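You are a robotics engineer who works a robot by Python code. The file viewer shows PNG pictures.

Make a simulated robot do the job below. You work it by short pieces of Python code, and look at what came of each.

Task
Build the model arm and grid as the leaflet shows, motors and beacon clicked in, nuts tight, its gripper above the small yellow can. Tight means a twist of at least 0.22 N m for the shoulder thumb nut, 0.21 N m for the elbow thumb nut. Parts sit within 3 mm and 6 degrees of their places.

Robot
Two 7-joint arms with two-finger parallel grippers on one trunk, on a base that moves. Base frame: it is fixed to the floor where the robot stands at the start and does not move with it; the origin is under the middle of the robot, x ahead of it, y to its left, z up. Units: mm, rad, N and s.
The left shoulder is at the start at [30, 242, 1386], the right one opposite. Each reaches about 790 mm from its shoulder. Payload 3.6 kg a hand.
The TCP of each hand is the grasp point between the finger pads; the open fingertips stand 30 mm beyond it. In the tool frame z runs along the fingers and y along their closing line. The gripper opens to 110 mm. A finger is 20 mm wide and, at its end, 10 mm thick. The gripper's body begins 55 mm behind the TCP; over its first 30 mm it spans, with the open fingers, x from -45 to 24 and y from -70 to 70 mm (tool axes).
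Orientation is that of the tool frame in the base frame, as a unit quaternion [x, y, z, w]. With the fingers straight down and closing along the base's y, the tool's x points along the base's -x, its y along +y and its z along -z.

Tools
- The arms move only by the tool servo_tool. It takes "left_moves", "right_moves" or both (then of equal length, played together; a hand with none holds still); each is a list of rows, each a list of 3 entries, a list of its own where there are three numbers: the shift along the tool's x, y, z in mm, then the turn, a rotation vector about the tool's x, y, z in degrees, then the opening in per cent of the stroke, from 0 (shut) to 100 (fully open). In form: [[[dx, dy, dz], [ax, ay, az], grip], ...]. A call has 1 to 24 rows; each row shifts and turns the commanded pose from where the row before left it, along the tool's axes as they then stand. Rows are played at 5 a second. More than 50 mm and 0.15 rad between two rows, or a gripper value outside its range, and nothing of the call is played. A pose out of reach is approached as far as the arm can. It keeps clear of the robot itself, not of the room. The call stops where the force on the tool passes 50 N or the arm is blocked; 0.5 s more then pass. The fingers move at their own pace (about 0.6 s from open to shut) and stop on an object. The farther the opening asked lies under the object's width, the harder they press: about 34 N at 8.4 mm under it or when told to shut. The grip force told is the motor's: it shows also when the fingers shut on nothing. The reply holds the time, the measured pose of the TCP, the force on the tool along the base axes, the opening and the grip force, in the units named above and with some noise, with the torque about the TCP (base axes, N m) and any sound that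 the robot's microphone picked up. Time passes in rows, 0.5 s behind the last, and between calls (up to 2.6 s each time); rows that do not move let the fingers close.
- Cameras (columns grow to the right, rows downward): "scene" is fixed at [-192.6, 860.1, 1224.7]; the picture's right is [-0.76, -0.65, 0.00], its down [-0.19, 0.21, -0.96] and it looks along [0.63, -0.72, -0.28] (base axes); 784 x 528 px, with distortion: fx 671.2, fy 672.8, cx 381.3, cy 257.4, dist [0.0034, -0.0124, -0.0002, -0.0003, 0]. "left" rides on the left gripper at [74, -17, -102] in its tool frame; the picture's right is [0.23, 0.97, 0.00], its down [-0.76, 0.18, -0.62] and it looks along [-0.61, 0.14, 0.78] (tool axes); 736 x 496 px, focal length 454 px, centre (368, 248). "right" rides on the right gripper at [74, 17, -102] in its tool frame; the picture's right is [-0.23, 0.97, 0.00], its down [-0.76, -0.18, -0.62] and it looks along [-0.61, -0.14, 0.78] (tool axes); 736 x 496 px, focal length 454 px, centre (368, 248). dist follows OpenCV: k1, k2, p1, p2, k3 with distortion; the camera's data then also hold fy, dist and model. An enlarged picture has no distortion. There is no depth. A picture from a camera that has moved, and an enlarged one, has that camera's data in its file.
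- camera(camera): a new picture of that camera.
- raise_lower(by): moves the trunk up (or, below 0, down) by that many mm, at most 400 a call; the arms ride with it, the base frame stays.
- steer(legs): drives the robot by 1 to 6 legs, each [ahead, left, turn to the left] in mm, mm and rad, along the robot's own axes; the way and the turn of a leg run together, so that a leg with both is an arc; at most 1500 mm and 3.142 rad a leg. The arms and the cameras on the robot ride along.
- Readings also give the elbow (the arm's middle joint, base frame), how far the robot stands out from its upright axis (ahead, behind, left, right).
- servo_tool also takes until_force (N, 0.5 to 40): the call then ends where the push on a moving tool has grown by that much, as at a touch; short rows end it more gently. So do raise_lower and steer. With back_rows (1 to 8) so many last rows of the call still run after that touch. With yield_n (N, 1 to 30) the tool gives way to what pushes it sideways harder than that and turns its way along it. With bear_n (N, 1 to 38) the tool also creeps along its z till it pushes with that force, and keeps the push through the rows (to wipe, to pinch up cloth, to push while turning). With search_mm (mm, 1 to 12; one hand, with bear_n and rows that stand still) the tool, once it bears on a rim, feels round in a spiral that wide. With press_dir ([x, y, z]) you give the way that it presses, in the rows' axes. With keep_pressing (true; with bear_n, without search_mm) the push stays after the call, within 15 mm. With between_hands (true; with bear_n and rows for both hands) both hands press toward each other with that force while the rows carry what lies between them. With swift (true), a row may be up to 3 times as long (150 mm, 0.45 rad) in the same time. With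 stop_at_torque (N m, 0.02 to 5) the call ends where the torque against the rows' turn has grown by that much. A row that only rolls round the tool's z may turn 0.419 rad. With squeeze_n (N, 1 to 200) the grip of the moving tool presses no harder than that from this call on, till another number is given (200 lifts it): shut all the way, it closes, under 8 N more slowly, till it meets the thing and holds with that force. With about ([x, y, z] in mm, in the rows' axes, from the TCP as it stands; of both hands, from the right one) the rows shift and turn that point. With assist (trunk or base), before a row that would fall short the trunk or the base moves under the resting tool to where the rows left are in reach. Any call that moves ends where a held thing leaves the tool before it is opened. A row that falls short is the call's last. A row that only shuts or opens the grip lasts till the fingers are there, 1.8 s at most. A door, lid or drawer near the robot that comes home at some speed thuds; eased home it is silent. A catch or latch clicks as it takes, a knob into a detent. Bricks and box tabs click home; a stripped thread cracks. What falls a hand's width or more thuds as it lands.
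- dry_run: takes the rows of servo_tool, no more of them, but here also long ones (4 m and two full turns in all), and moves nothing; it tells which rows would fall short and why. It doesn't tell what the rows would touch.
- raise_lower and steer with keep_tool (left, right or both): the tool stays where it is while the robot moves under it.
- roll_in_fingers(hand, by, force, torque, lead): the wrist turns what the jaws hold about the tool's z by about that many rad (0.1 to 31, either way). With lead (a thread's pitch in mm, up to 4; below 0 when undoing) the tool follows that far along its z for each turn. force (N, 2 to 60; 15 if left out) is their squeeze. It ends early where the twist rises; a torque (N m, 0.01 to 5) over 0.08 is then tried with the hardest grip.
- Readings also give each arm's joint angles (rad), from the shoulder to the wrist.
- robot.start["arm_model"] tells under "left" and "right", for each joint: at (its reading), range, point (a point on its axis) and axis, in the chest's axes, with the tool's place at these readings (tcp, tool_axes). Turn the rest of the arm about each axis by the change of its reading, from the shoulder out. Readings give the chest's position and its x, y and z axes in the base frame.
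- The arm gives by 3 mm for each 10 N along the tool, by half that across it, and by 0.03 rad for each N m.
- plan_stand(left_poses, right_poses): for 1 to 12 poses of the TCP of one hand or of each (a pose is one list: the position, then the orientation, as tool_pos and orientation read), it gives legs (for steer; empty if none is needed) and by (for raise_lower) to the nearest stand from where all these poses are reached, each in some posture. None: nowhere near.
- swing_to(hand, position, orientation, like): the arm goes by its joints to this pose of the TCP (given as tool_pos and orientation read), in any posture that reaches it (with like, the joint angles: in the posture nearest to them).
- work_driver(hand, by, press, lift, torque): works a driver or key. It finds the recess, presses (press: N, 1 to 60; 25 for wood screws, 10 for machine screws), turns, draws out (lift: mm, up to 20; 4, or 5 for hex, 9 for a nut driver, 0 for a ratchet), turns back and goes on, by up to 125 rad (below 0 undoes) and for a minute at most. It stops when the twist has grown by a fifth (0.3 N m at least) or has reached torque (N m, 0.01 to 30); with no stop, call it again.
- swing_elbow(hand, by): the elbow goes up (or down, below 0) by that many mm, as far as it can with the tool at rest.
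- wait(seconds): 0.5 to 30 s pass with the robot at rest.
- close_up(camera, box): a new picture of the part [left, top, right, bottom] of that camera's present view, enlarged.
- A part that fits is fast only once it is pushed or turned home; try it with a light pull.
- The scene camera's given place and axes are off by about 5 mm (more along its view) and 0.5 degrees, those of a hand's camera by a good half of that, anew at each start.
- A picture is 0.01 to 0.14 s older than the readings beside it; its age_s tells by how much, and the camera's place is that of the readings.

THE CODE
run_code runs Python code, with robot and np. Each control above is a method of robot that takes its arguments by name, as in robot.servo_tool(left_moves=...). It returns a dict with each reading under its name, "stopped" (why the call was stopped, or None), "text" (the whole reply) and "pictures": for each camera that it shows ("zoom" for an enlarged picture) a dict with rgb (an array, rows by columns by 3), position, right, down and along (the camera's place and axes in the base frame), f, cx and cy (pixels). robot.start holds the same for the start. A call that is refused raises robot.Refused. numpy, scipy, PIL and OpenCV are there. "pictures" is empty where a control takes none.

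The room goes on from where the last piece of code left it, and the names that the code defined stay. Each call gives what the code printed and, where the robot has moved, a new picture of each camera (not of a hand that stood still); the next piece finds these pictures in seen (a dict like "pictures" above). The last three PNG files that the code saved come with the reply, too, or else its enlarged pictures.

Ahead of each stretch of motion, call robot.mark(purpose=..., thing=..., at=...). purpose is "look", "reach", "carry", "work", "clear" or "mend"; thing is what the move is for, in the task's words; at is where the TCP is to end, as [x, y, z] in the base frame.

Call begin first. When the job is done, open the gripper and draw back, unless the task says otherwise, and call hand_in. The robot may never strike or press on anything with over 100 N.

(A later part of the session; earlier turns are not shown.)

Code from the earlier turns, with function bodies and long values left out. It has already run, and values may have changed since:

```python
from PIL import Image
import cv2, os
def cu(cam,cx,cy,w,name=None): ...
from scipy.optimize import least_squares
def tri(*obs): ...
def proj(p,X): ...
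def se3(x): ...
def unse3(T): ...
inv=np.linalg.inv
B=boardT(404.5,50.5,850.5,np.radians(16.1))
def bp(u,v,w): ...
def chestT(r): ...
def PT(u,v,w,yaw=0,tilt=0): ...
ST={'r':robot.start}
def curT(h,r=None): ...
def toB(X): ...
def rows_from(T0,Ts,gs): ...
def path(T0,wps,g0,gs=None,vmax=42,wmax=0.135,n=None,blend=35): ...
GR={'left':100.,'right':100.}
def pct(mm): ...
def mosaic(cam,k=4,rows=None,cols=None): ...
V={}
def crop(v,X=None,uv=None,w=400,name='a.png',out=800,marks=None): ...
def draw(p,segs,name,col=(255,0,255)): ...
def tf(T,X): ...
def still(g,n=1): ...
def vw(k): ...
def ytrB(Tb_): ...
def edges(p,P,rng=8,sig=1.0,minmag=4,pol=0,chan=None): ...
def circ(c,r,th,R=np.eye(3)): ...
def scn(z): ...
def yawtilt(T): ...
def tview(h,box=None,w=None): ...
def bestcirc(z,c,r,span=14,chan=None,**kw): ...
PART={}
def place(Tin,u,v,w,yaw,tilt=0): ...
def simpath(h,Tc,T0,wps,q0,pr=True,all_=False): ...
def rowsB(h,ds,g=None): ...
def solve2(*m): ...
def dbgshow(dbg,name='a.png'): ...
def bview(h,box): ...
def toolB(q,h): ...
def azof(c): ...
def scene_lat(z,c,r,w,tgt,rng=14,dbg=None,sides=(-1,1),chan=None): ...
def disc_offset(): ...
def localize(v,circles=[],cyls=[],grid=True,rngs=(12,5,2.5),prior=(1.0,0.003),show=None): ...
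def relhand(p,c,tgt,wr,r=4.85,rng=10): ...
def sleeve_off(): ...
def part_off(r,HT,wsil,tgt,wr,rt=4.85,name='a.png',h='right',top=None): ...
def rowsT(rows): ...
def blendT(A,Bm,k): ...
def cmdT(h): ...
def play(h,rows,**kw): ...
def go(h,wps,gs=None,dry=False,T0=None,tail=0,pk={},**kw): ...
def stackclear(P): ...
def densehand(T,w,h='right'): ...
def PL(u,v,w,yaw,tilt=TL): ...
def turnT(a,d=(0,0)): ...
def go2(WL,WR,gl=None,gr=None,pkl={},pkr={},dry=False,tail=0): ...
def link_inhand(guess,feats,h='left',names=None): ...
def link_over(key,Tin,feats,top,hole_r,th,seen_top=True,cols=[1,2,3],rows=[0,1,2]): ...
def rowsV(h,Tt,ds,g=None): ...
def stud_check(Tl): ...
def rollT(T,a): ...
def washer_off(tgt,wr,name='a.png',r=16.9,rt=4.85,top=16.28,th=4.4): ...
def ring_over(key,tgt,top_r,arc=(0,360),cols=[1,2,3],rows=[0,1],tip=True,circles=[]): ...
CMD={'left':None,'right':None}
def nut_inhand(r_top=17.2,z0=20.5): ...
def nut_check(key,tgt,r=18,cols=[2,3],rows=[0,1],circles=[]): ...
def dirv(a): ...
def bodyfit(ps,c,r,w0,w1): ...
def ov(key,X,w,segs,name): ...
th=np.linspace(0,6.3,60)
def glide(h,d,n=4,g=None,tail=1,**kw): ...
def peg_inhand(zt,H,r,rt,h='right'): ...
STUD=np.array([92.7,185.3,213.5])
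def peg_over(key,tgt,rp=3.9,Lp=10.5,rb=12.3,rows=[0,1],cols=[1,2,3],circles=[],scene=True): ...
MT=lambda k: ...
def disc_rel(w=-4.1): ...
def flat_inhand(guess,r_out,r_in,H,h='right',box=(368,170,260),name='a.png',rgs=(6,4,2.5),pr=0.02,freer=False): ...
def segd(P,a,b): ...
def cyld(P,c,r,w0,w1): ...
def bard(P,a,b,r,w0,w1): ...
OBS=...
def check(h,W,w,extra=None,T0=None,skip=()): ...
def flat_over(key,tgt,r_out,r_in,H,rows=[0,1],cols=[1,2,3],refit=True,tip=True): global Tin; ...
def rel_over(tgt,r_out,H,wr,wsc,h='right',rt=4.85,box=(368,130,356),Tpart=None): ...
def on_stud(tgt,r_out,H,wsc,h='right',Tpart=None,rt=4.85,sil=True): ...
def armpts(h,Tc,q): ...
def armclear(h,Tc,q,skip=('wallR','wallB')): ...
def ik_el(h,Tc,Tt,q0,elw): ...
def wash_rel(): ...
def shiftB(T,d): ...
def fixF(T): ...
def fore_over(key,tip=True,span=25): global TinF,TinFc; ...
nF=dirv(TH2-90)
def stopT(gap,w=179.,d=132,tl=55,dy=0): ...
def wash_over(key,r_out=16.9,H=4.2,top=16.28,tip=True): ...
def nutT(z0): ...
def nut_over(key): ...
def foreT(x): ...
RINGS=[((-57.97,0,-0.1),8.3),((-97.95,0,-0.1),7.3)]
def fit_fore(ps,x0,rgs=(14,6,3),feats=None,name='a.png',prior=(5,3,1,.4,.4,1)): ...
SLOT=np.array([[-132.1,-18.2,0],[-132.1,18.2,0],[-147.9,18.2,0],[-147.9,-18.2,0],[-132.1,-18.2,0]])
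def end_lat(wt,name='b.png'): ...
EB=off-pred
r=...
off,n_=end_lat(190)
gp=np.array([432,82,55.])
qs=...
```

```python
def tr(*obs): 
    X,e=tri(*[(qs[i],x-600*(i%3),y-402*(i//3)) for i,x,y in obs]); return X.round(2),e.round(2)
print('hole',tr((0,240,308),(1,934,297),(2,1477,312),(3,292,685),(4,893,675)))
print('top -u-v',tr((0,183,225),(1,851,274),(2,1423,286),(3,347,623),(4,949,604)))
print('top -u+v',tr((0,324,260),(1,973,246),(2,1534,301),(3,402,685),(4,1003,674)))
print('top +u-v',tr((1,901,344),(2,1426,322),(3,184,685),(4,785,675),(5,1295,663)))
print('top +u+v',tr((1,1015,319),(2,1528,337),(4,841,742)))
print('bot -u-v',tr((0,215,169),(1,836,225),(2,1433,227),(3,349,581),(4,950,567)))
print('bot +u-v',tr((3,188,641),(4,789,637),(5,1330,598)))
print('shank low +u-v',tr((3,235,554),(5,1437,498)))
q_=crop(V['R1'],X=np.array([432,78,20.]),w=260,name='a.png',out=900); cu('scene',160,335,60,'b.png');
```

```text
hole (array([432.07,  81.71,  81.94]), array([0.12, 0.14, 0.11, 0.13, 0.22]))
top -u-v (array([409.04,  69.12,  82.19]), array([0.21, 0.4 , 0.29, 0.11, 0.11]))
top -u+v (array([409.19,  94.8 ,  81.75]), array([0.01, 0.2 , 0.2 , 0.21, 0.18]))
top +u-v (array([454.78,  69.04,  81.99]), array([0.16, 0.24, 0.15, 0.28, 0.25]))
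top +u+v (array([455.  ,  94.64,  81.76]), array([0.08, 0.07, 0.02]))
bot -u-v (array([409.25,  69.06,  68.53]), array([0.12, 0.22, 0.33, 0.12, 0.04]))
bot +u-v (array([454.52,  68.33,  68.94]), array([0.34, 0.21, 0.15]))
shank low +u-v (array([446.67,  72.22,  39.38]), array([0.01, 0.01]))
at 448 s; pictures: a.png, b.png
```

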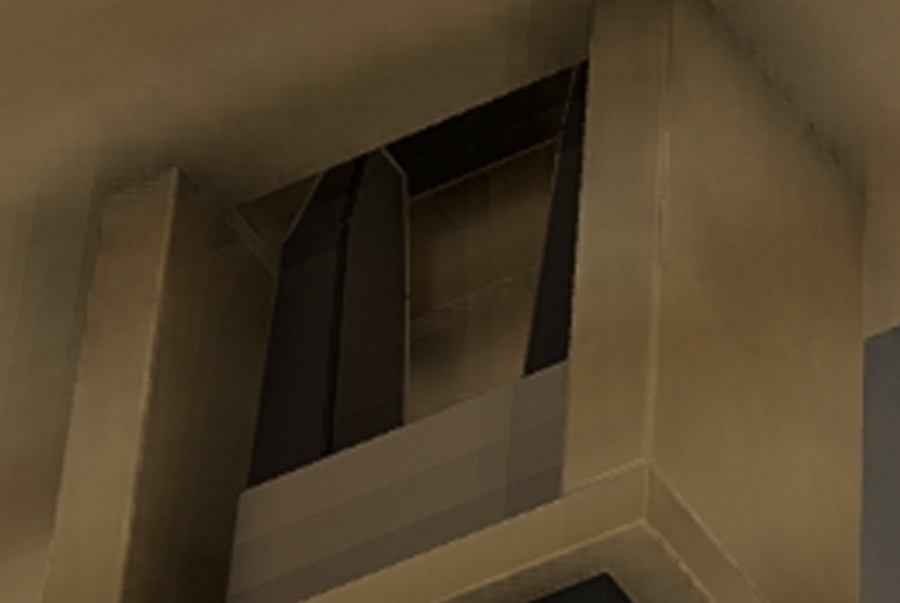

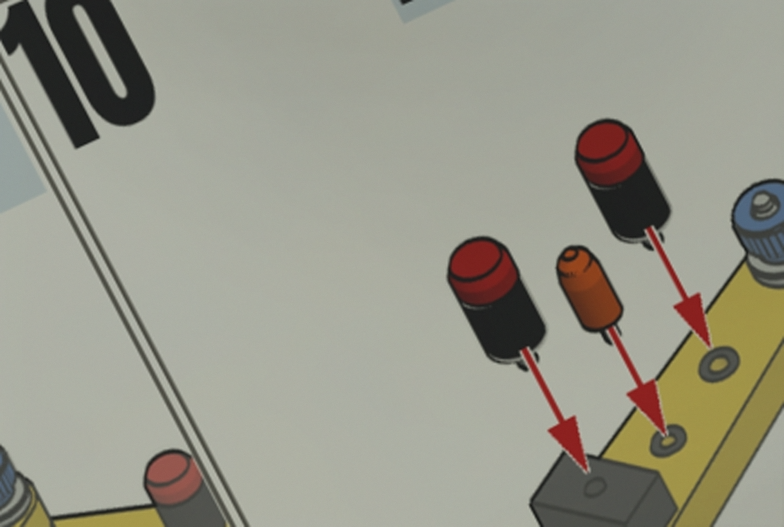

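```python
PART['grip']=np.array([432.05,81.8,82.]); SL=np.array([51.45,51.9,190.]); AZ=252.87
OBS['fore']=lambda P:bard(P,STUD,SL,25,176,190); OBS['stud']=lambda P:cyld(P,STUD,17,168,214)
Tc=chestT(ST['r']); qR=ST['r']['right_joint angles']
WR=[PT(93,185,272,-62),PT(290,140,262,15),PT(432,82,185,90),PT(432.05,81.8,128,90)]
q1=simpath('right',Tc,curT('right'),WR+[PT(432.05,81.8,103,90)],qR); check('right',WR[1:],40,T0=WR[0]); go('right',WR+[PT(432.05,81.8,103,90)],dry=True)
W2=[PT(432,82,205,90),PT(340,105,290,85),PT(170,115,325,78),PT(*SL[:2],318,AZ-180),PT(*SL[:2],225,AZ-180)]
q2=simpath('right',Tc,PT(432.05,81.8,103,90),W2,q1,all_=True)
WL=[shiftB(cmdT('left'),np.r_[nF*45,12]),PL(-250,105,170,-107,5)]
simpath('left',Tc,curT('left'),WL,ST['r']['left_joint angles']); check('left',WL[1:],30,T0=WL[0]); go('left',WL,dry=True)
print(robot.dry_run(right_moves=rows_from(curT('right'),[PT(93,185,272,-62),PT(100,140,300,10),PT(*SL[:2],318,AZ-180),PT(*SL[:2],270,AZ-180),PT(*SL[:2],225,AZ-180)],[20]*5))['text'])
```

```text
right end q [ 1.83  1.77 -2.19  1.94  1.76 -1.39 -0.86] max err 0.0 elbow [ 486. -177.  410.] max elbow u 487 max|q7| 2.82 max q4 2.19
right {'mot': 36, 'cw': 47, 'nut': 48, 'stud': 26, 'wallR': 30, 'stand': 15, 'fore': 49}
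25 rows; every row is in reach
[432.  82. 122.] [ 1.87  1.81 -2.16  1.97  1.8  -1.49 -0.84] 0.0 [ 486. -186.  407.]
[432.  82. 163.] [ 1.77  1.83 -1.94  2.02  1.92 -1.63 -0.79] 0.0 [ 486. -195.  416.]
[426.  84. 200.] [ 1.79  1.85 -1.83  2.06  2.04 -1.79 -0.7 ] 0.0 [ 486. -198.  417.]
[404.  89. 231.] [ 1.8   1.82 -1.74  2.11  2.15 -1.92 -0.54] 0.0 [ 487. -188.  421.]
[375.  96. 258.] [ 1.8   1.76 -1.66  2.16  2.25 -2.02 -0.35] 0.0 [ 487. -170.  426.]
[344. 103. 282.] [ 1.8   1.68 -1.58  2.2   2.36 -2.1  -0.15] 0.0 [ 486. -146.  432.]
[308. 107. 296.] [ 1.81  1.59 -1.54  2.25  2.43 -2.14  0.04] 0.0 [ 483. -119.  438.]
[269. 109. 305.] [ 1.81  1.48 -1.51  2.29  2.48 -2.15  0.23] 0.0 [476. -87. 445.]
[229. 112. 313.] [ 1.83  1.36 -1.5   2.32  2.51 -2.14  0.4 ] 0.0 [463. -51. 453.]
[190. 113. 320.] [ 1.84  1.23 -1.5   2.32  2.53 -2.13  0.56] 0.0 [445. -15. 462.]
[153. 104. 323.] [ 1.87  1.11 -1.51  2.35  2.54 -2.08  0.71] 0.0 [425.  14. 473.]
[117.  87. 322.] [ 1.89  0.99 -1.53  2.39  2.52 -2.01  0.86] 0.0 [401.  40. 483.]
[ 81.  68. 320.] [ 1.89  0.86 -1.51  2.42  2.5  -1.96  1.02] 0.0 [370.  68. 491.]
[ 57.  55. 305.] [ 1.84  0.76 -1.51  2.45  2.44 -1.93  1.13] 0.0 [345.  88. 484.]
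[ 51.  52. 271.] [ 1.74  0.73 -1.55  2.47  2.3  -1.91  1.17] 0.0 [337.  97. 458.]
[ 51.  52. 239.] [ 1.62  0.73 -1.57  2.47  2.17 -1.92  1.18] 0.0 [337.  98. 427.]
[ 51.  52. 225.] [ 1.57  0.73 -1.58  2.47  2.11 -1.92  1.18] 0.0 [337.  97. 415.]
right end q [ 1.57  0.73 -1.58  2.47  2.11 -1.92  1.18] max err 0.0 elbow [337.  97. 415.] max elbow u 487 max|q7| 1.18 max q4 2.47
left end q [ 1.47  0.82 -1.58  2.18  1.99 -1.76 -0.05] max err 0.0 elbow [-534.   -0.  394.] max elbow u -425 max|q7| 0.38 max q4 2.18
left {'fore': 50}
10 rows; every row is in reach
every row is in reach
at 448 s; pictures: scene
```

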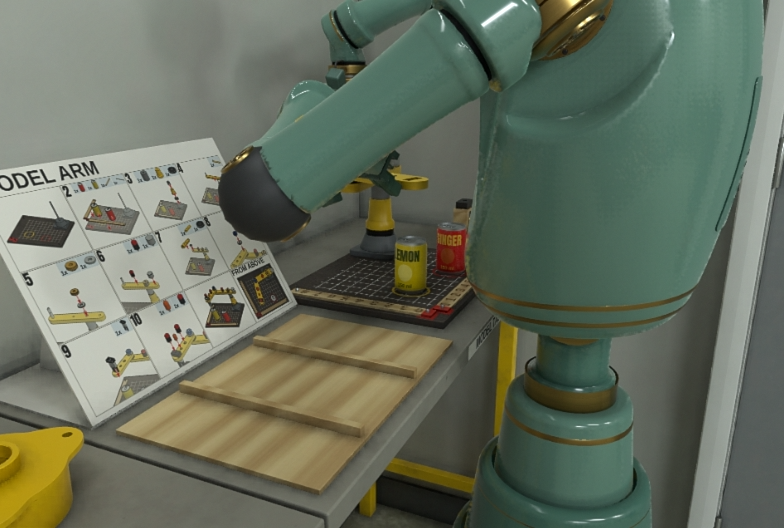

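```python
robot.mark(purpose='clear',thing='elbow thumb nut',at=WR[0][:3,3].tolist())
r=play('right',still(pct(40),1)); CMD['right']=None
robot.mark(purpose='reach',thing='gripper part',at=list(bp(432.05,81.8,103)))
r=go2(WL,WR,[pct(10),pct(40)],[pct(40)]*4,pkr=dict(wmax=0.14))
def boxpts(c,a,b,w): return np.array([[c[0]+x*a/2,c[1]+y*b/2,w] for x,y in((-1,-1),(1,-1),(1,1),(-1,1),(-1,-1))])
V['G1']=mosaic('right',rows=[0,1,2]); sh=[]; Tt=localize(V['G1'],[((432.07,81.75,82),4.4,(0,360))],show=sh)
q2=crop(V['G1'],X=PART['grip'],w=1200,name=None,out=900); draw(q2,[circ(s_[1],s_[2],th) for s_ in sh]+[boxpts(PART['grip'],46,25.7,82),boxpts(PART['grip'],46,25.7,68.4)],'a.png',col=(0,255,255))
```

```text
t 448.8 stopped: None
 right uvw [ 91.35 186.36 231.73] ytr [-64.84   0.47  -0.5 ] F [0.3, -0.4, 0.5] M [-0.01, 0.03, -0.02] w 39.7 gf 0.0 
    elbow [342.  82. 516.] q [2.03, 0.74, -2.089, 2.033, 2.15, -1.468, 2.834]
   left_mean force : [0.28, 1.56, -0.5]
   right_mean force : [0.78, -0.28, -0.58]
   right joints allow a turn about the tool's z of : [0.349, -6.283]
    vs commanded [ 0.28 -0.02 -0.6   0.16 -0.2   0.66]
t 454.8 stopped: None
 left uvw [-251.3   106.16  188.11] ytr [-106.74    5.32    0.21] F [0.3, 0.4, 0.3] M [0.02, -0.01, 0.02] w 40.0 gf 0.0 
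    elbow [-534.   -6.  380.] q [1.386, 0.813, -1.482, 2.176, 1.997, -1.827, -0.024]
 right uvw [433.39  83.11 128.91] ytr [90.18  0.26 -0.13] F [-0.4, 0.2, -0.2] M [-0.03, 0.02, -0.01] w 39.7 gf 0.0 
    elbow [ 485. -190.  404.] q [1.948, 1.824, -2.194, 1.97, 1.824, -1.546, -0.833]
   left joints allow a turn about the tool's z of : [3.491, -3.142]
   right joints allow a turn about the tool's z of : [3.84, -2.094]
grid pts 35 fix [-0.35  0.94 -0.16 -0.    0.11  0.  ] med 0.06 tcp [433.46  82.51 129.98] [90.11  0.14 -0.06]
at 455 s; pictures: scene, right, left, a.png
```

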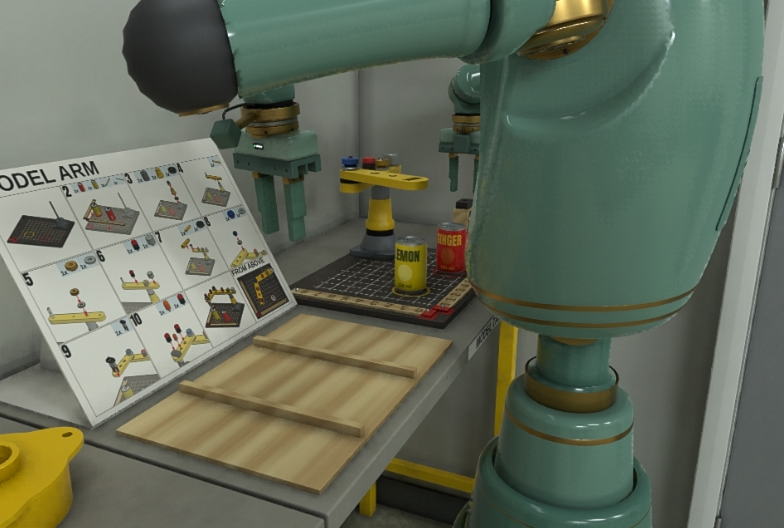

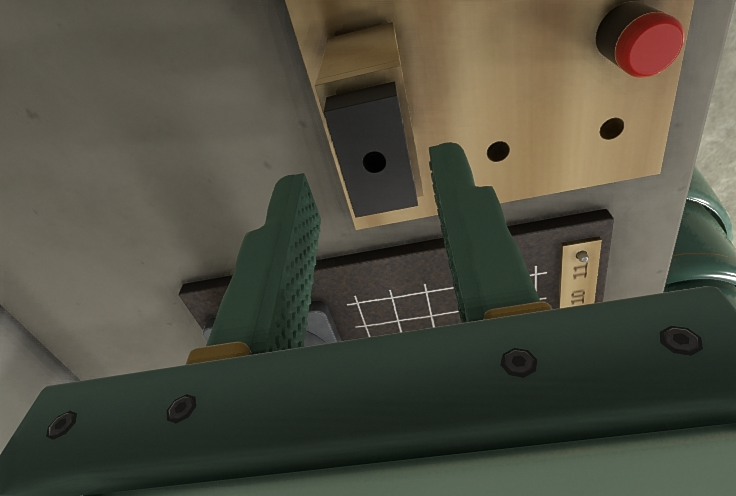

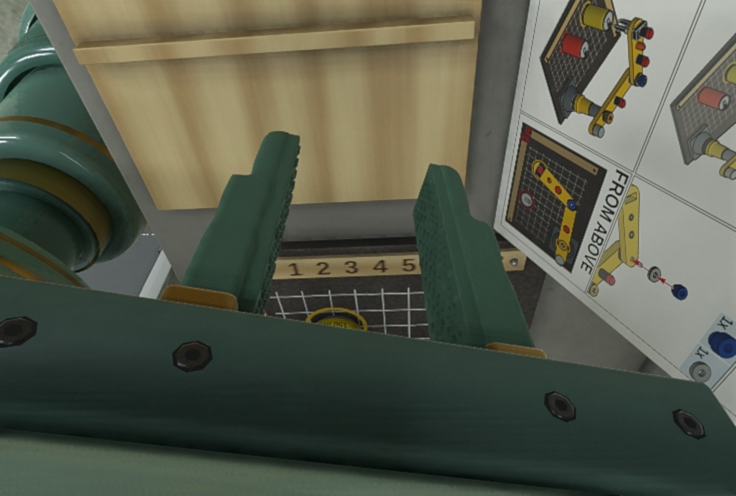

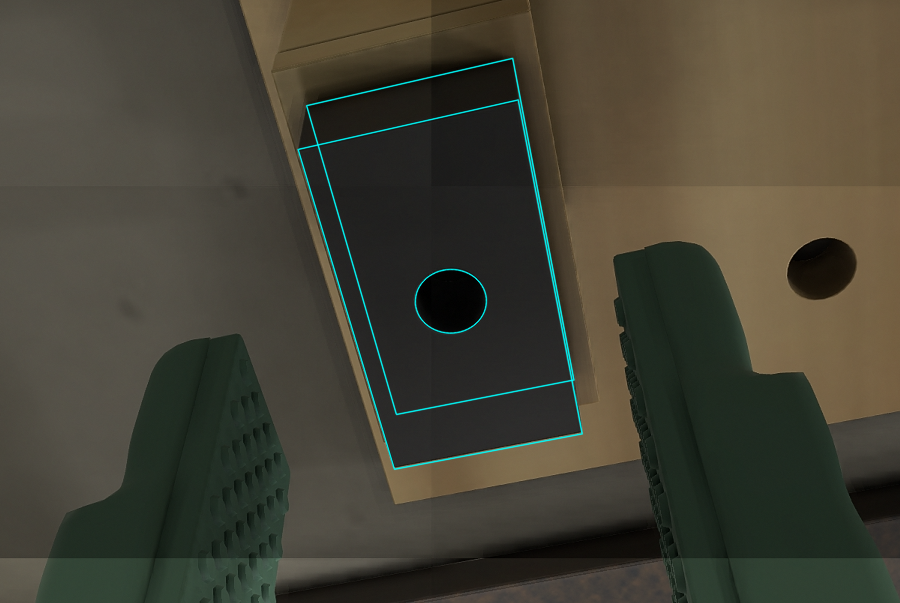

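```python
r=glide('right',(-1.2,-0.6,-26.8),n=3,g=pct(35))
def headfit(guess,box=(368,190,260),rgs=(10,5,3),pr=0.004):
    """pose of the head's top face in the tool: x along its long side, z down"""
    q=tview('right',box); T=guess.copy(); L_=np.linspace(-1,1,16)*.85
    S=[circ((0,0,0),4.4,np.linspace(0,2*np.pi,48))]+[np.c_[np.full(16,x),12.85*L_,np.full(16,z_)] for x,z_ in((-23,0),(23,0),(23,13.6))]+[np.c_[xs_,np.full(10,y),np.zeros(10)] for y in(-12.85,12.85) for xs_ in(np.linspace(12,22,10),)]
    for rg in rgs:
        D=[]
        for P in S:
            e,nn,ii=edges(q,tf(T,P),rg,minmag=0.6)
            if len(e)>1: D.append((P[ii],e,nn))
        def res(x):
            Tx=T@se3(x); y=unse3(inv(guess)@Tx); return np.concatenate([((proj(q,tf(Tx,P))-e)*nn).sum(1) for P,e,nn in D]+[y[3:5]/pr,y[5:]/.03,y[:3]/3])
        s=least_squares(res,np.zeros(6),loss='cauchy',f_scale=.5,x_scale=[1,1,1,.003,.003,.003]); T=T@se3(s.x)
    draw(q,[tf(T,P) for P in S],'a.png',col=(0,255,255)); print('head in tool',T[:3,3],'turn',np.degrees(cv2.Rodrigues(T[:3,:3])[0].ravel()),np.median(np.abs(s.fun)).round(2)); return T
Th=headfit(inv(curT('right'))@PT(*PART['grip'],90),rgs=(16,6,3))
```

```text
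t 455.9 stopped: None
 right uvw [433.35  82.29 102.81] ytr [90.18  0.28  0.03] F [1.0, 0.0, -1.2] M [0.0, -0.03, 0.01] w 34.8 gf 0.0 
    elbow [ 485. -177.  413.] q [1.831, 1.765, -2.215, 1.93, 1.751, -1.365, -0.876]
   right joints allow a turn about the tool's z of : [3.84, -2.094]
    vs commanded [ 2.07 -0.81 -1.39 -0.06 -0.22 -0.14]
head in tool [ 0.79 -0.54 18.43] turn [0.75 1.74 0.71] 0.34
at 456 s; pictures: scene, right, a.png
```

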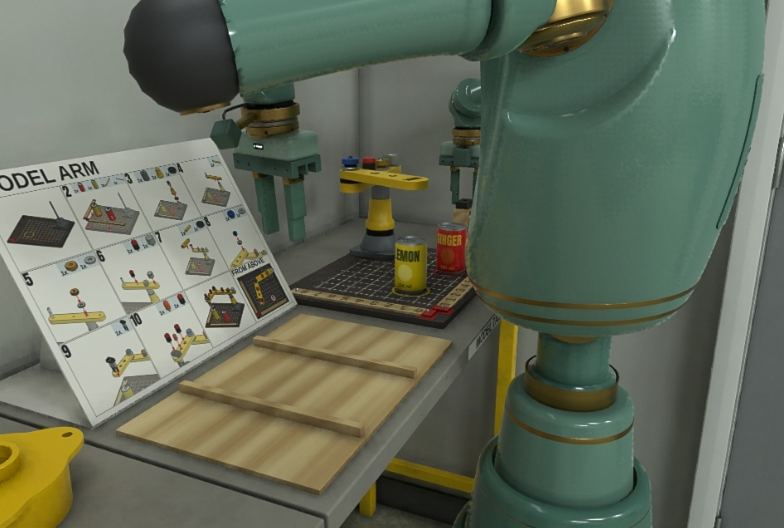

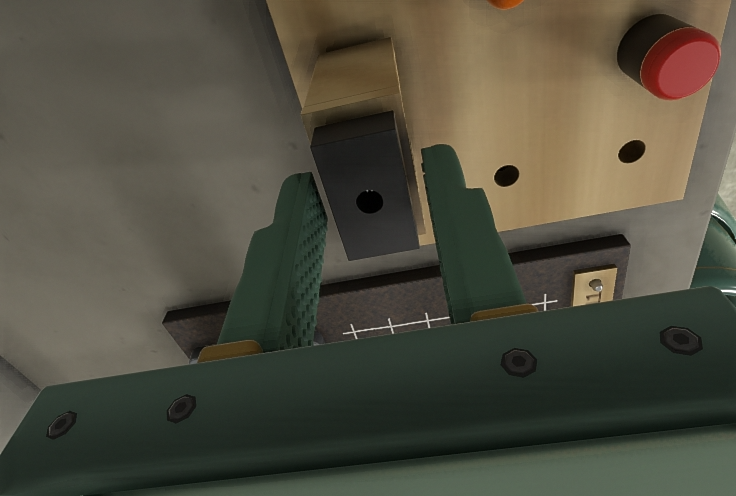

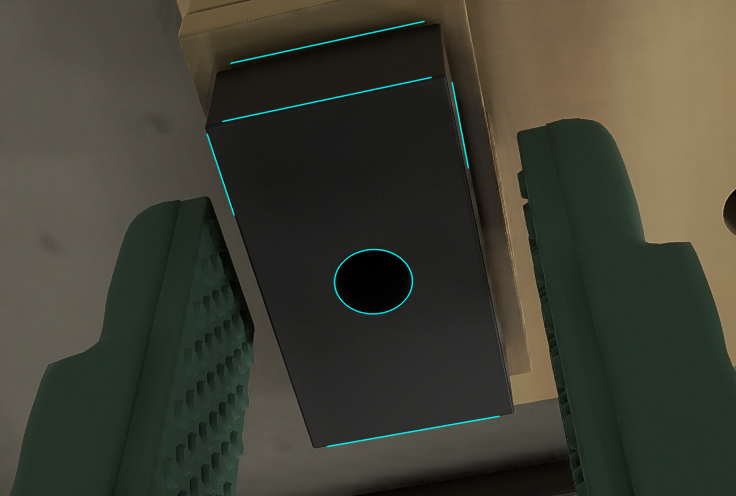

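```python
V['G2']=mosaic('right',rows=[0,1,2]); Tt=localize(V['G2'],[((432.07,81.75,82),4.4,(0,360))]); T_g=inv(Tt)@inv(B)@PT(*PART['grip'],90); print(T_g[:3,3])
r=play('right',[[[0.5*T_g[0,3],0.6*T_g[1,3],0],[0,0,0],pct(30)]]+still(pct(16),2))
V['G3']=mosaic('right',rows=[0,1,2],cols=[1,2,3]); Tt=localize(V['G3'],[((432.07,81.75,82),4.4,(0,360))]); T_g=inv(Tt)@inv(B)@PT(*PART['grip'],90); print(T_g[:3,3],np.degrees(cv2.Rodrigues(T_g[:3,:3])[0].ravel()))
def headfit(guess,box=(368,190,260),rgs=(5,3,2.5),pr=0.002,free=None):
    q=tview('right',box); T=guess.copy(); L_=np.linspace(-1,1,16)*.85
    S=[circ((0,0,0),4.4,np.linspace(0,2*np.pi,48))]+[np.c_[np.full(16,x),12.85*L_,np.full(16,z_)] for x,z_ in((-23,0),(23,0))]+[np.c_[np.linspace(14,22,10),np.full(10,y),np.zeros(10)] for y in(-12.85,)]
    for rg in rgs:
        D=[]
        for P in S:
            e,nn,ii=edges(q,tf(T,P),rg,minmag=0.6)
            if len(e)>1: D.append((P[ii],e,nn))
        def res(x):
            Tx=T@se3(x); y=unse3(inv(guess)@Tx); return np.concatenate([((proj(q,tf(Tx,P))-e)*nn).sum(1) for P,e,nn in D]+[y[3:5]/pr,y[5:]/.03,y[:3]/3])
        s=least_squares(res,np.zeros(6),loss='cauchy',f_scale=.5,x_scale=[1,1,1,.003,.003,.003]); T=T@se3(s.x)
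    draw(q,[tf(T,P) for P in S],'a.png',col=(0,255,255)); print('head in tool',T[:3,3],'turn',np.degrees(cv2.Rodrigues(T[:3,:3])[0].ravel()),np.median(np.abs(s.fun)).round(2)); return T
Th0=headfit(T_g)
robot.mark(purpose='carry',thing='gripper part',at=list(bp(*SL[:2],310)))
r=play('right',rowsB('right',[(0,0,d_) for d_ in (3,5,5,5,5,5,5,5)]),until_force=8)
Th=headfit(Th0); cu('scene',455,185,66,'b.png');
```

```text
grid pts 13 fix [ 0.65  0.48 -1.16  0.03  0.1   0.05] med 0.11 tcp [432.56  80.89 102.2 ] [90.09  0.17 -0.02]
[-0.45 -0.91 20.2 ]
t 456.9 stopped: None
 right uvw [431.3   83.5  101.81] ytr [90.18  0.28  0.03] F [0.4, 0.0, 0.4] M [-0.01, -0.01, 0.02] w 24.8 gf 31.7 
    elbow [ 484. -174.  414.] q [1.827, 1.758, -2.215, 1.929, 1.752, -1.363, -0.873]
   left_mean force : [-0.02, -0.02, 0.27]
   right_mean force : [-0.38, -0.41, 0.43]
   right joints allow a turn about the tool's z of : [3.84, -2.094]
    vs commanded [-0.27 -1.27 -0.04 -0.05 -0.16 -0.1 ]
grid pts 12 fix [ 1.27 -0.05 -0.16 -0.05 -0.    0.03] med 0.13 tcp [431.94  81.82 101.78] [89.99  0.31 -0.07]
[ 0.21  0.04 19.78] [-0.07  0.31 -0.01]
head in tool [ 0.2   0.09 19.74] turn [-0.07  1.17  0.03] 0.16
t 459.0 stopped: None
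 right uvw [431.24  81.75 138.81] ytr [90.18  0.28  0.03] F [0.3, 0.1, 0.2] M [0.02, -0.01, 0.03] w 24.8 gf 31.4 
    elbow [ 486. -193.  415.] q [1.826, 1.815, -2.079, 1.984, 1.845, -1.532, -0.827]
   right joints allow a turn about the tool's z of : [3.84, -2.094]
    vs commanded [-0.18  0.78  0.97 -0.04 -0.12 -0.08]
head in tool [ 1.08  0.3  18.57] turn [-0.06  1.15  0.23] 0.22
at 459 s; pictures: scene, right, a.png, b.png
```

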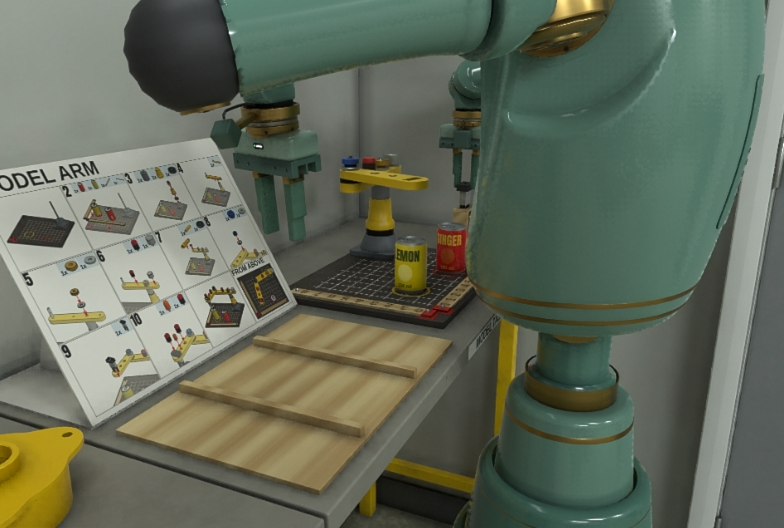

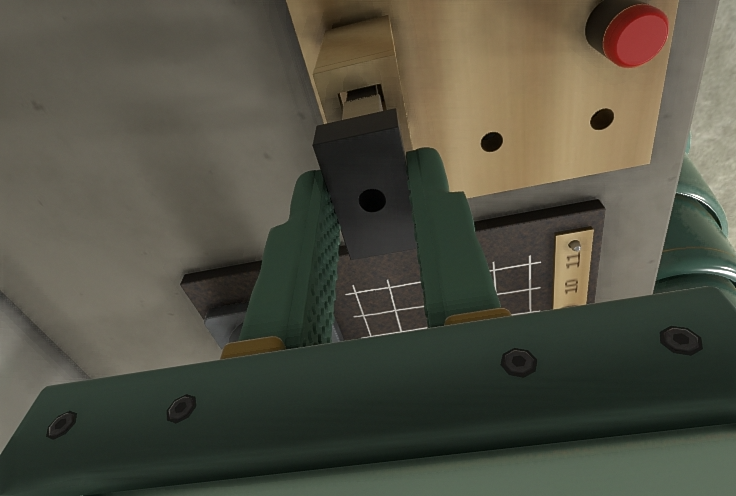

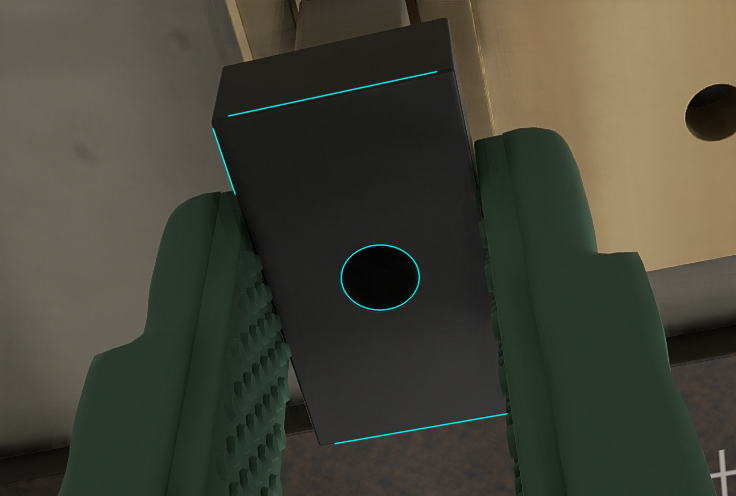

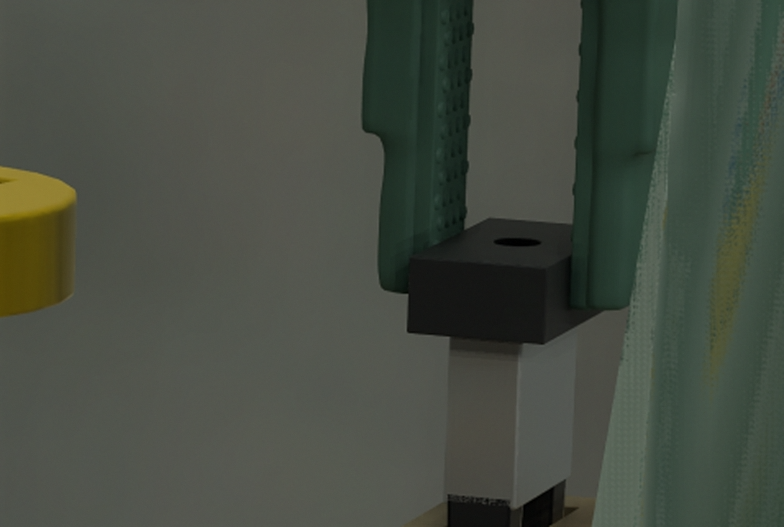

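```python
Tin=T_g.copy(); YG=AZ-180
GPp=np.array([[x,y,z_] for x in(-17,17) for y in(-7,7) for z_ in(14,50,92)])
c0=toB(cmdT('right')[:3,3])
W=[PT(c0[0],c0[1],228,90),PT(340,105,300,85),PT(170,112,328,78),place(Tin,*SL[:2],305,YG),place(Tin,*SL[:2],290,YG)]
check('right',W,25,tf(Tin,GPp),skip=('stand',)); Ts,_=path(cmdT('right'),W,0); print([toB(T[:3,3]).round(1).tolist() for T in Ts[:4]])
d_=go('right',W,dry=True); assert 'every row' in d_['text']
r=go('right',W,tail=1)
V['G4']=mosaic('right'); Tt=localize(V['G4']); Tp=Tt@Tin; print('head',Tp[:3,3],ytrB(Tp))
xF=fit_fore([vw('G4')],[252.87,0,0,0,0.3,0],rgs=(14,6,3),prior=(5,.3,.3,.3,.3,.3)); T=foreT(xF)
q2=crop(V['G4'],X=SL+[0,0,15],w=900,name=None,out=900); draw(q2,[tf(T,SLOT)]+[tf(T,circ(c,r_,th)) for c,r_ in RINGS]+[tf(Tp,boxpts((0,0),35,14.5,z_)) for z_ in(45,)],'a.png',col=(0,255,255))
uv=proj(vw('S0'),SL+[0,0,48])/4; zs=scn(cu('scene',uv[0],uv[1],130)); draw(zs,[tf(T,SLOT),tf(Tp,boxpts((0,0),46,25.7,0)),tf(Tp,boxpts((0,0),35,14.5,45))],'b.png',col=(0,255,255))
```

```text
right {'col': 60, 'wallR': 30, 'fore': 8}
[[431.4, 82.3, 157.9], [431.1, 82.4, 196.5], [420.7, 85.0, 230.0], [395.8, 91.2, 256.0]]
15 rows; every row is in reach
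t 462.4 stopped: None
 right uvw [ 50.49  48.37 307.82] ytr [72.95  0.12 -0.25] F [0.2, 0.5, 0.2] M [0.04, 0.01, -0.05] w 24.8 gf 31.4 
    elbow [336.  89. 502.] q [1.908, 0.726, -1.569, 2.452, 2.419, -1.857, 1.127]
   right joints allow a turn about the tool's z of : [2.793, -4.712]
    vs commanded [ 0.24  3.68  1.96  0.18  0.19 -0.09]
grid pts 69 fix [-0.06 -0.16 -1.62  0.06 -0.02  0.08] med 0.02 tcp [ 50.18  49.09 307.41] [72.91  0.09 -0.24]
head [ 50.37  49.07 287.63] [72.92 -0.22 -0.17]
azimuth, droop, roll, du, dv, dw [252.94  -0.     0.02   0.09   0.07  -0.02] slot [ 51.72  51.53 189.98] med 0.05 2
at 462 s; pictures: scene, right, a.png, b.png
```

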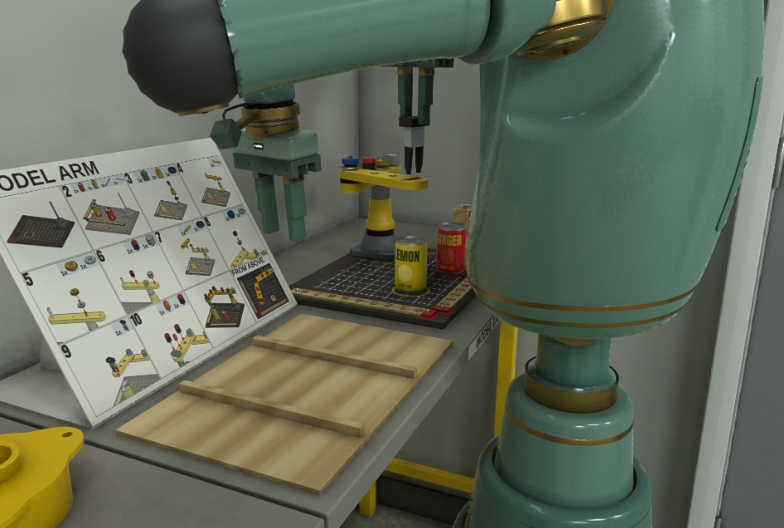

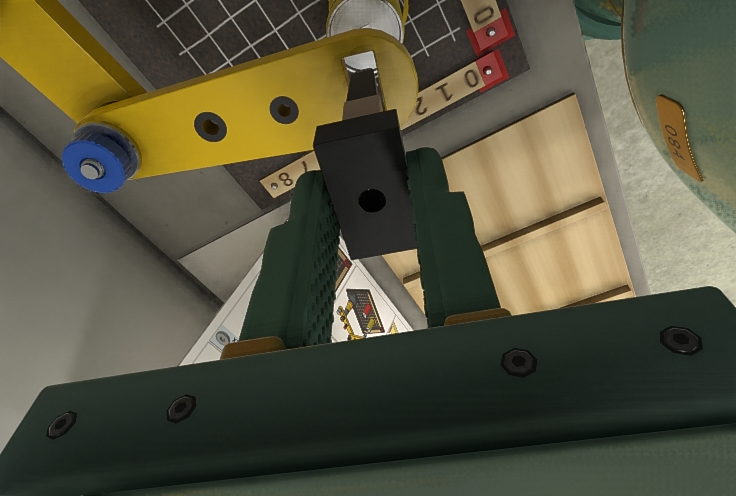

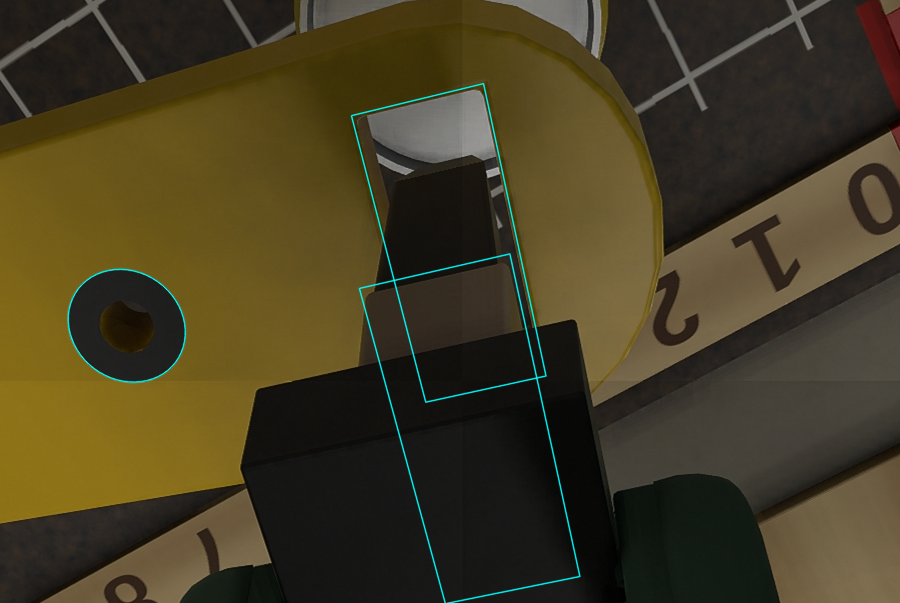

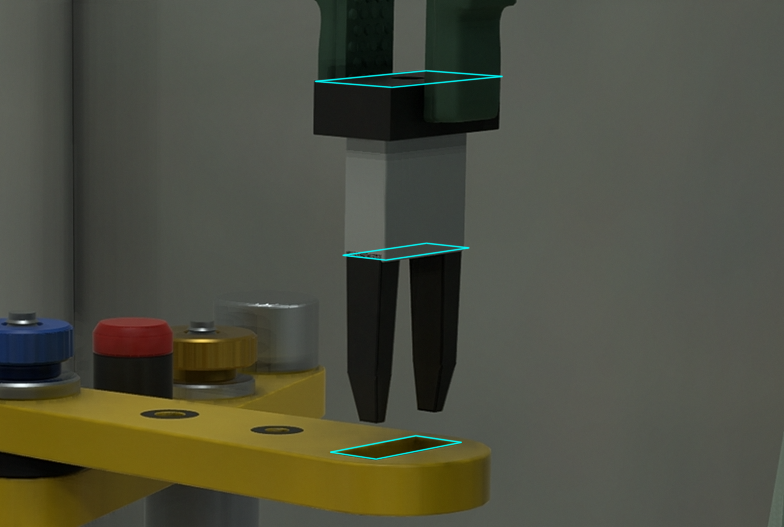

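```python
SL=np.array([51.65,51.62,190.]); AZ=252.93
r=play('right',rowsB('right',[(0.5,1.0,-1),(0.5,1.1,-2),(0,0,-4),(0,0,-4),(0,0,-2)])+still(GR['right'],1),until_force=3)
def grip_over(key):
    V[key]=mosaic('right',rows=[0,1],cols=[0,1,2,3]); Tt=localize(V[key]); Tp=Tt@Tin; c=tf(Tp,[0,0,45])[0]
    x=fit_fore([vw(key)],[252.93,0,0,0.05,0.1,0],rgs=(8,4,3),prior=(5,.3,.3,.2,.2,.3)); T=foreT(x); s_=tf(T,[-140,0,0])[0]
    print('head',Tp[:3,3],ytrB(Tp),'shank foot offset',c-s_)
    q2=crop(V[key],X=SL+[0,0,15],w=900,name=None,out=700); draw(q2,[tf(T,SLOT)]+[tf(Tp,boxpts((0,0),34,14,45))],'a.png',col=(0,255,255))
    uv=proj(vw('S0'),SL+[0,0,15])/4; zs=scn(cu('scene',uv[0],uv[1],88)); draw(zs,[tf(T,SLOT),tf(Tp,boxpts((0,0),46,25.7,0)),tf(Tp,boxpts((0,0),34,14,45))],'b.png',col=(0,255,255)); return Tp,c-s_
Tp,off=grip_over('G5')
```

```text
t 463.8 stopped: None
 right uvw [ 53.04  52.22 294.22] ytr [72.95  0.2  -0.16] F [0.0, 0.3, -1.5] M [0.0, -0.01, 0.01] w 24.8 gf 31.0 
    elbow [340.  87. 491.] q [1.871, 0.744, -1.585, 2.459, 2.37, -1.854, 1.114]
   right joints allow a turn about the tool's z of : [2.793, -4.712]
    vs commanded [ 1.17  0.6   2.06  0.05  0.06 -0.07]
grid pts 80 fix [-0.04  0.06 -1.4   0.02  0.06 -0.04] med 0.04 tcp [ 53.99  52.02 295.26] [72.95  0.15 -0.22]
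azimuth, droop, roll, du, dv, dw [252.96   0.     0.02   0.24  -0.08  -0.03] slot [ 51.91  51.36 189.96] med 0.06 2
head [ 54.16  52.01 275.47] [72.96 -0.16 -0.15] shank foot offset [ 2.41  0.72 40.51]
at 464 s; pictures: scene, right, a.png, b.png
```

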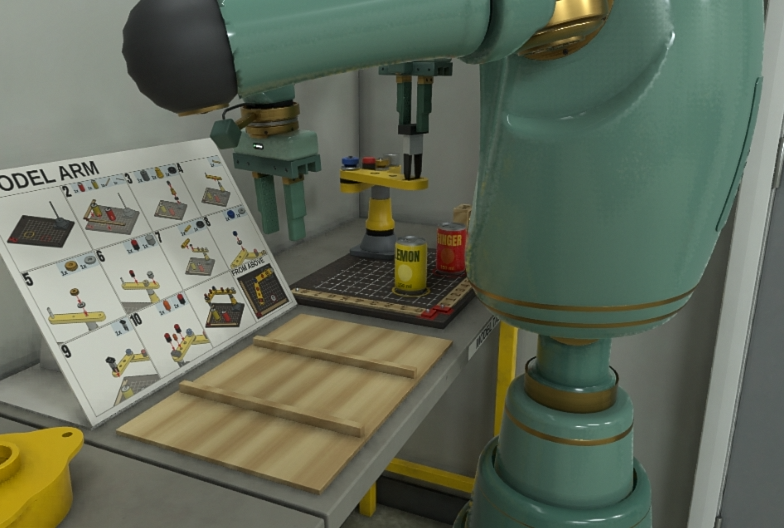

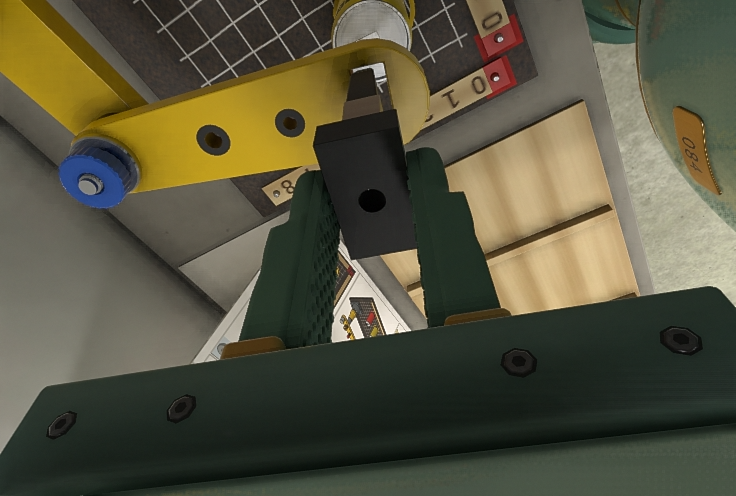

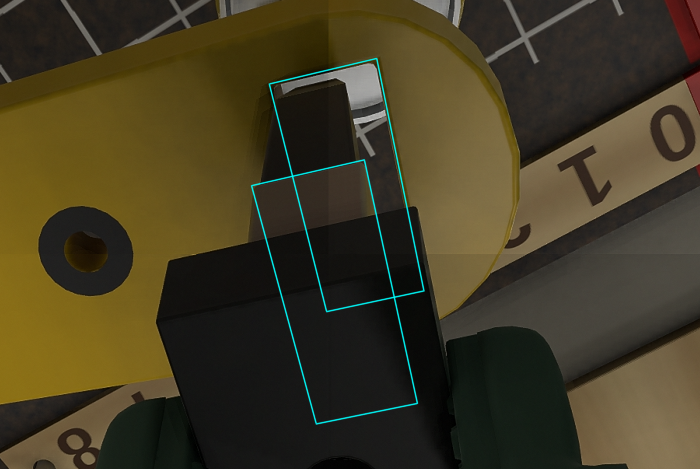

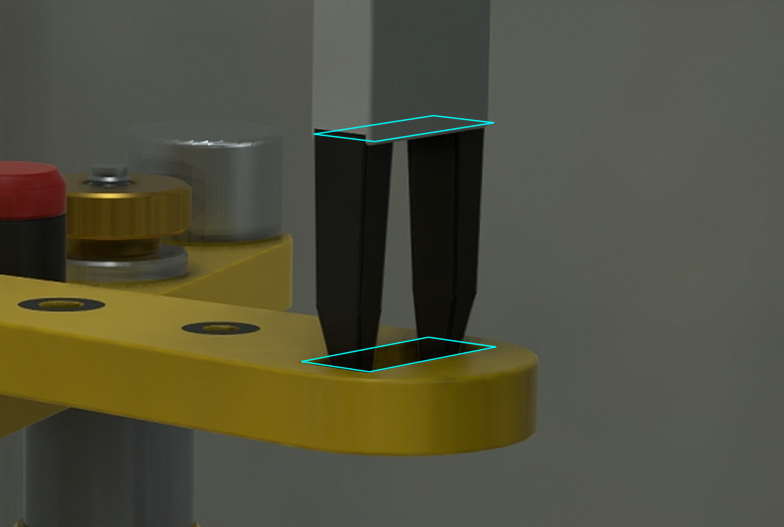

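```python
r=play('right',rowsB('right',[(-0.8,-0.25,-1),(-0.8,-0.25,-1.5),(0,0,-2.5),(0,0,-2)])+still(GR['right'],1),until_force=3)
Tp,off=grip_over('G6')
```

```text
t 465.1 stopped: None
 right uvw [ 52.03  51.99 287.02] ytr [72.95  0.2  -0.16] F [-0.4, -0.7, -0.2] M [0.02, 0.0, 0.01] w 24.8 gf 31.2 
    elbow [339.  91. 489.] q [1.85, 0.733, -1.595, 2.459, 2.335, -1.845, 1.121]
   right joints allow a turn about the tool's z of : [2.793, -4.712]
    vs commanded [ 1.38  0.02  1.75  0.04  0.05 -0.05]
grid pts 78 fix [-0.43  0.13 -1.07  0.01  0.03 -0.07] med 0.04 tcp [ 51.48  51.91 287.68] [72.95  0.16 -0.26]
azimuth, droop, roll, du, dv, dw [252.96  -0.01   0.03   0.21  -0.17  -0.02] slot [ 51.89  51.27 190.  ] med 0.06 2
head [ 51.65  51.91 267.89] [72.96 -0.15 -0.19] shank foot offset [-0.09  0.76 32.9 ]
at 465 s; pictures: scene, right, a.png, b.png
```

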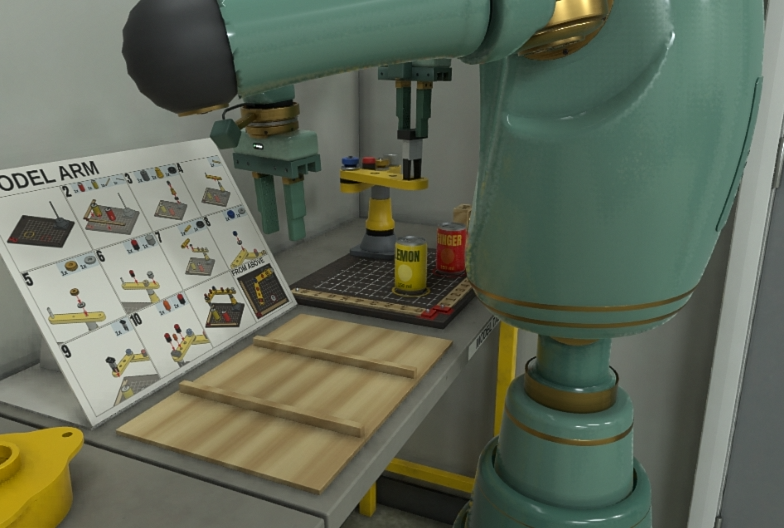

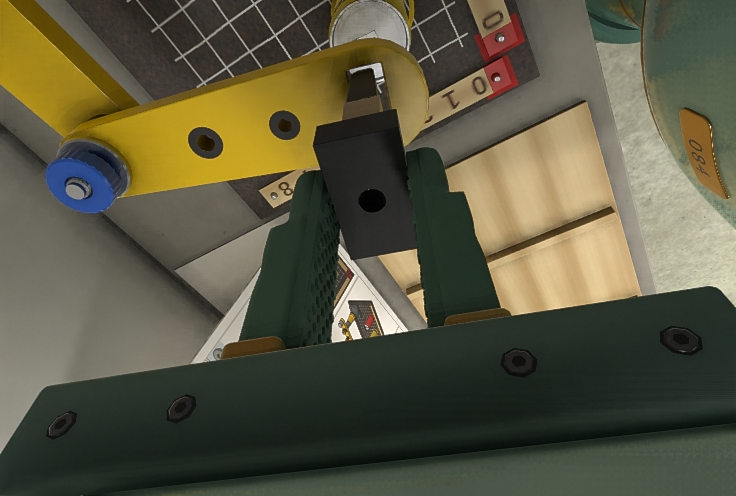

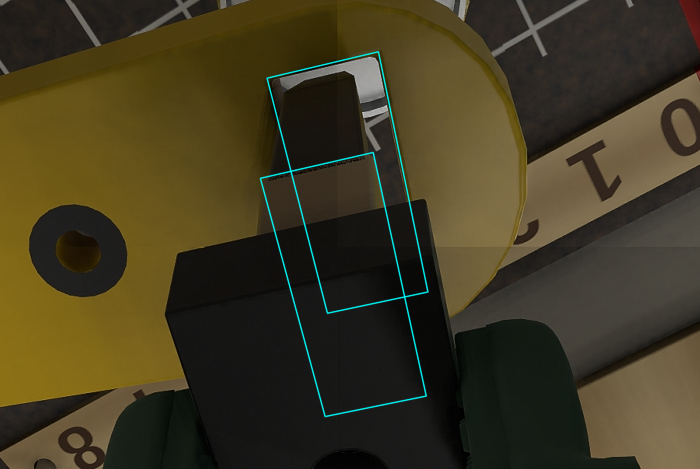

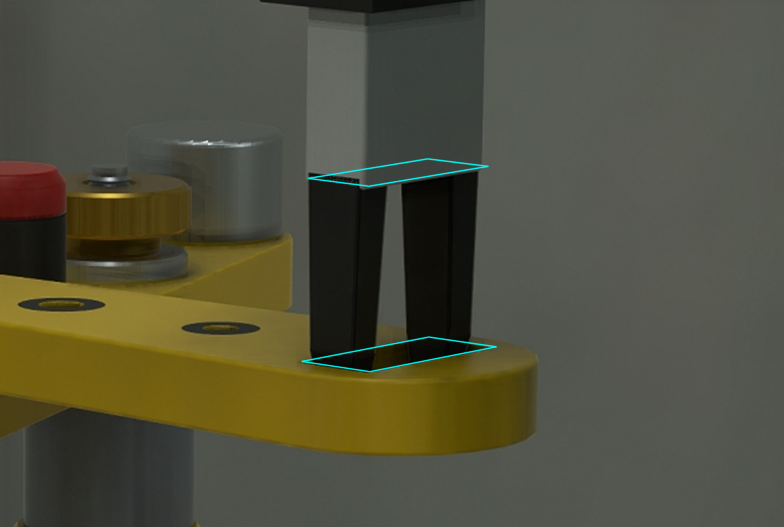

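```python
r=play('right',rowsB('right',[(0,-0.2,-2.5),(0,-0.2,-4.5),(0,0,-5),(0,0,-5),(0,0,-5),(0,0,-4.5),(0,0,-2.5)])+still(GR['right'],1),until_force=3)
Tp,off=grip_over('G7')
```

```text
t 466.9 stopped: None
 right uvw [ 51.3   52.41 260.22] ytr [72.95  0.2  -0.16] F [0.1, 0.2, -0.8] M [0.03, 0.0, -0.02] w 24.8 gf 31.3 
    elbow [340.  94. 466.] q [1.773, 0.733, -1.634, 2.471, 2.22, -1.827, 1.124]
   right joints allow a turn about the tool's z of : [2.618, -4.712]
    vs commanded [ 0.1  -0.58 -0.89  0.03  0.04 -0.04]
grid pts 93 fix [-0.14  0.   -0.39  0.    0.06 -0.02] med 0.04 tcp [ 51.3   52.71 260.49] [72.97  0.04 -0.22]
azimuth, droop, roll, du, dv, dw [252.84   0.02   0.02  -0.01   0.06  -0.  ] slot [ 51.38  51.59 189.95] med 0.07 2
head [ 51.51  52.69 240.71] [72.98 -0.27 -0.16] shank foot offset [0.37 1.15 5.77]
at 467 s; pictures: scene, right, a.png, b.png
```

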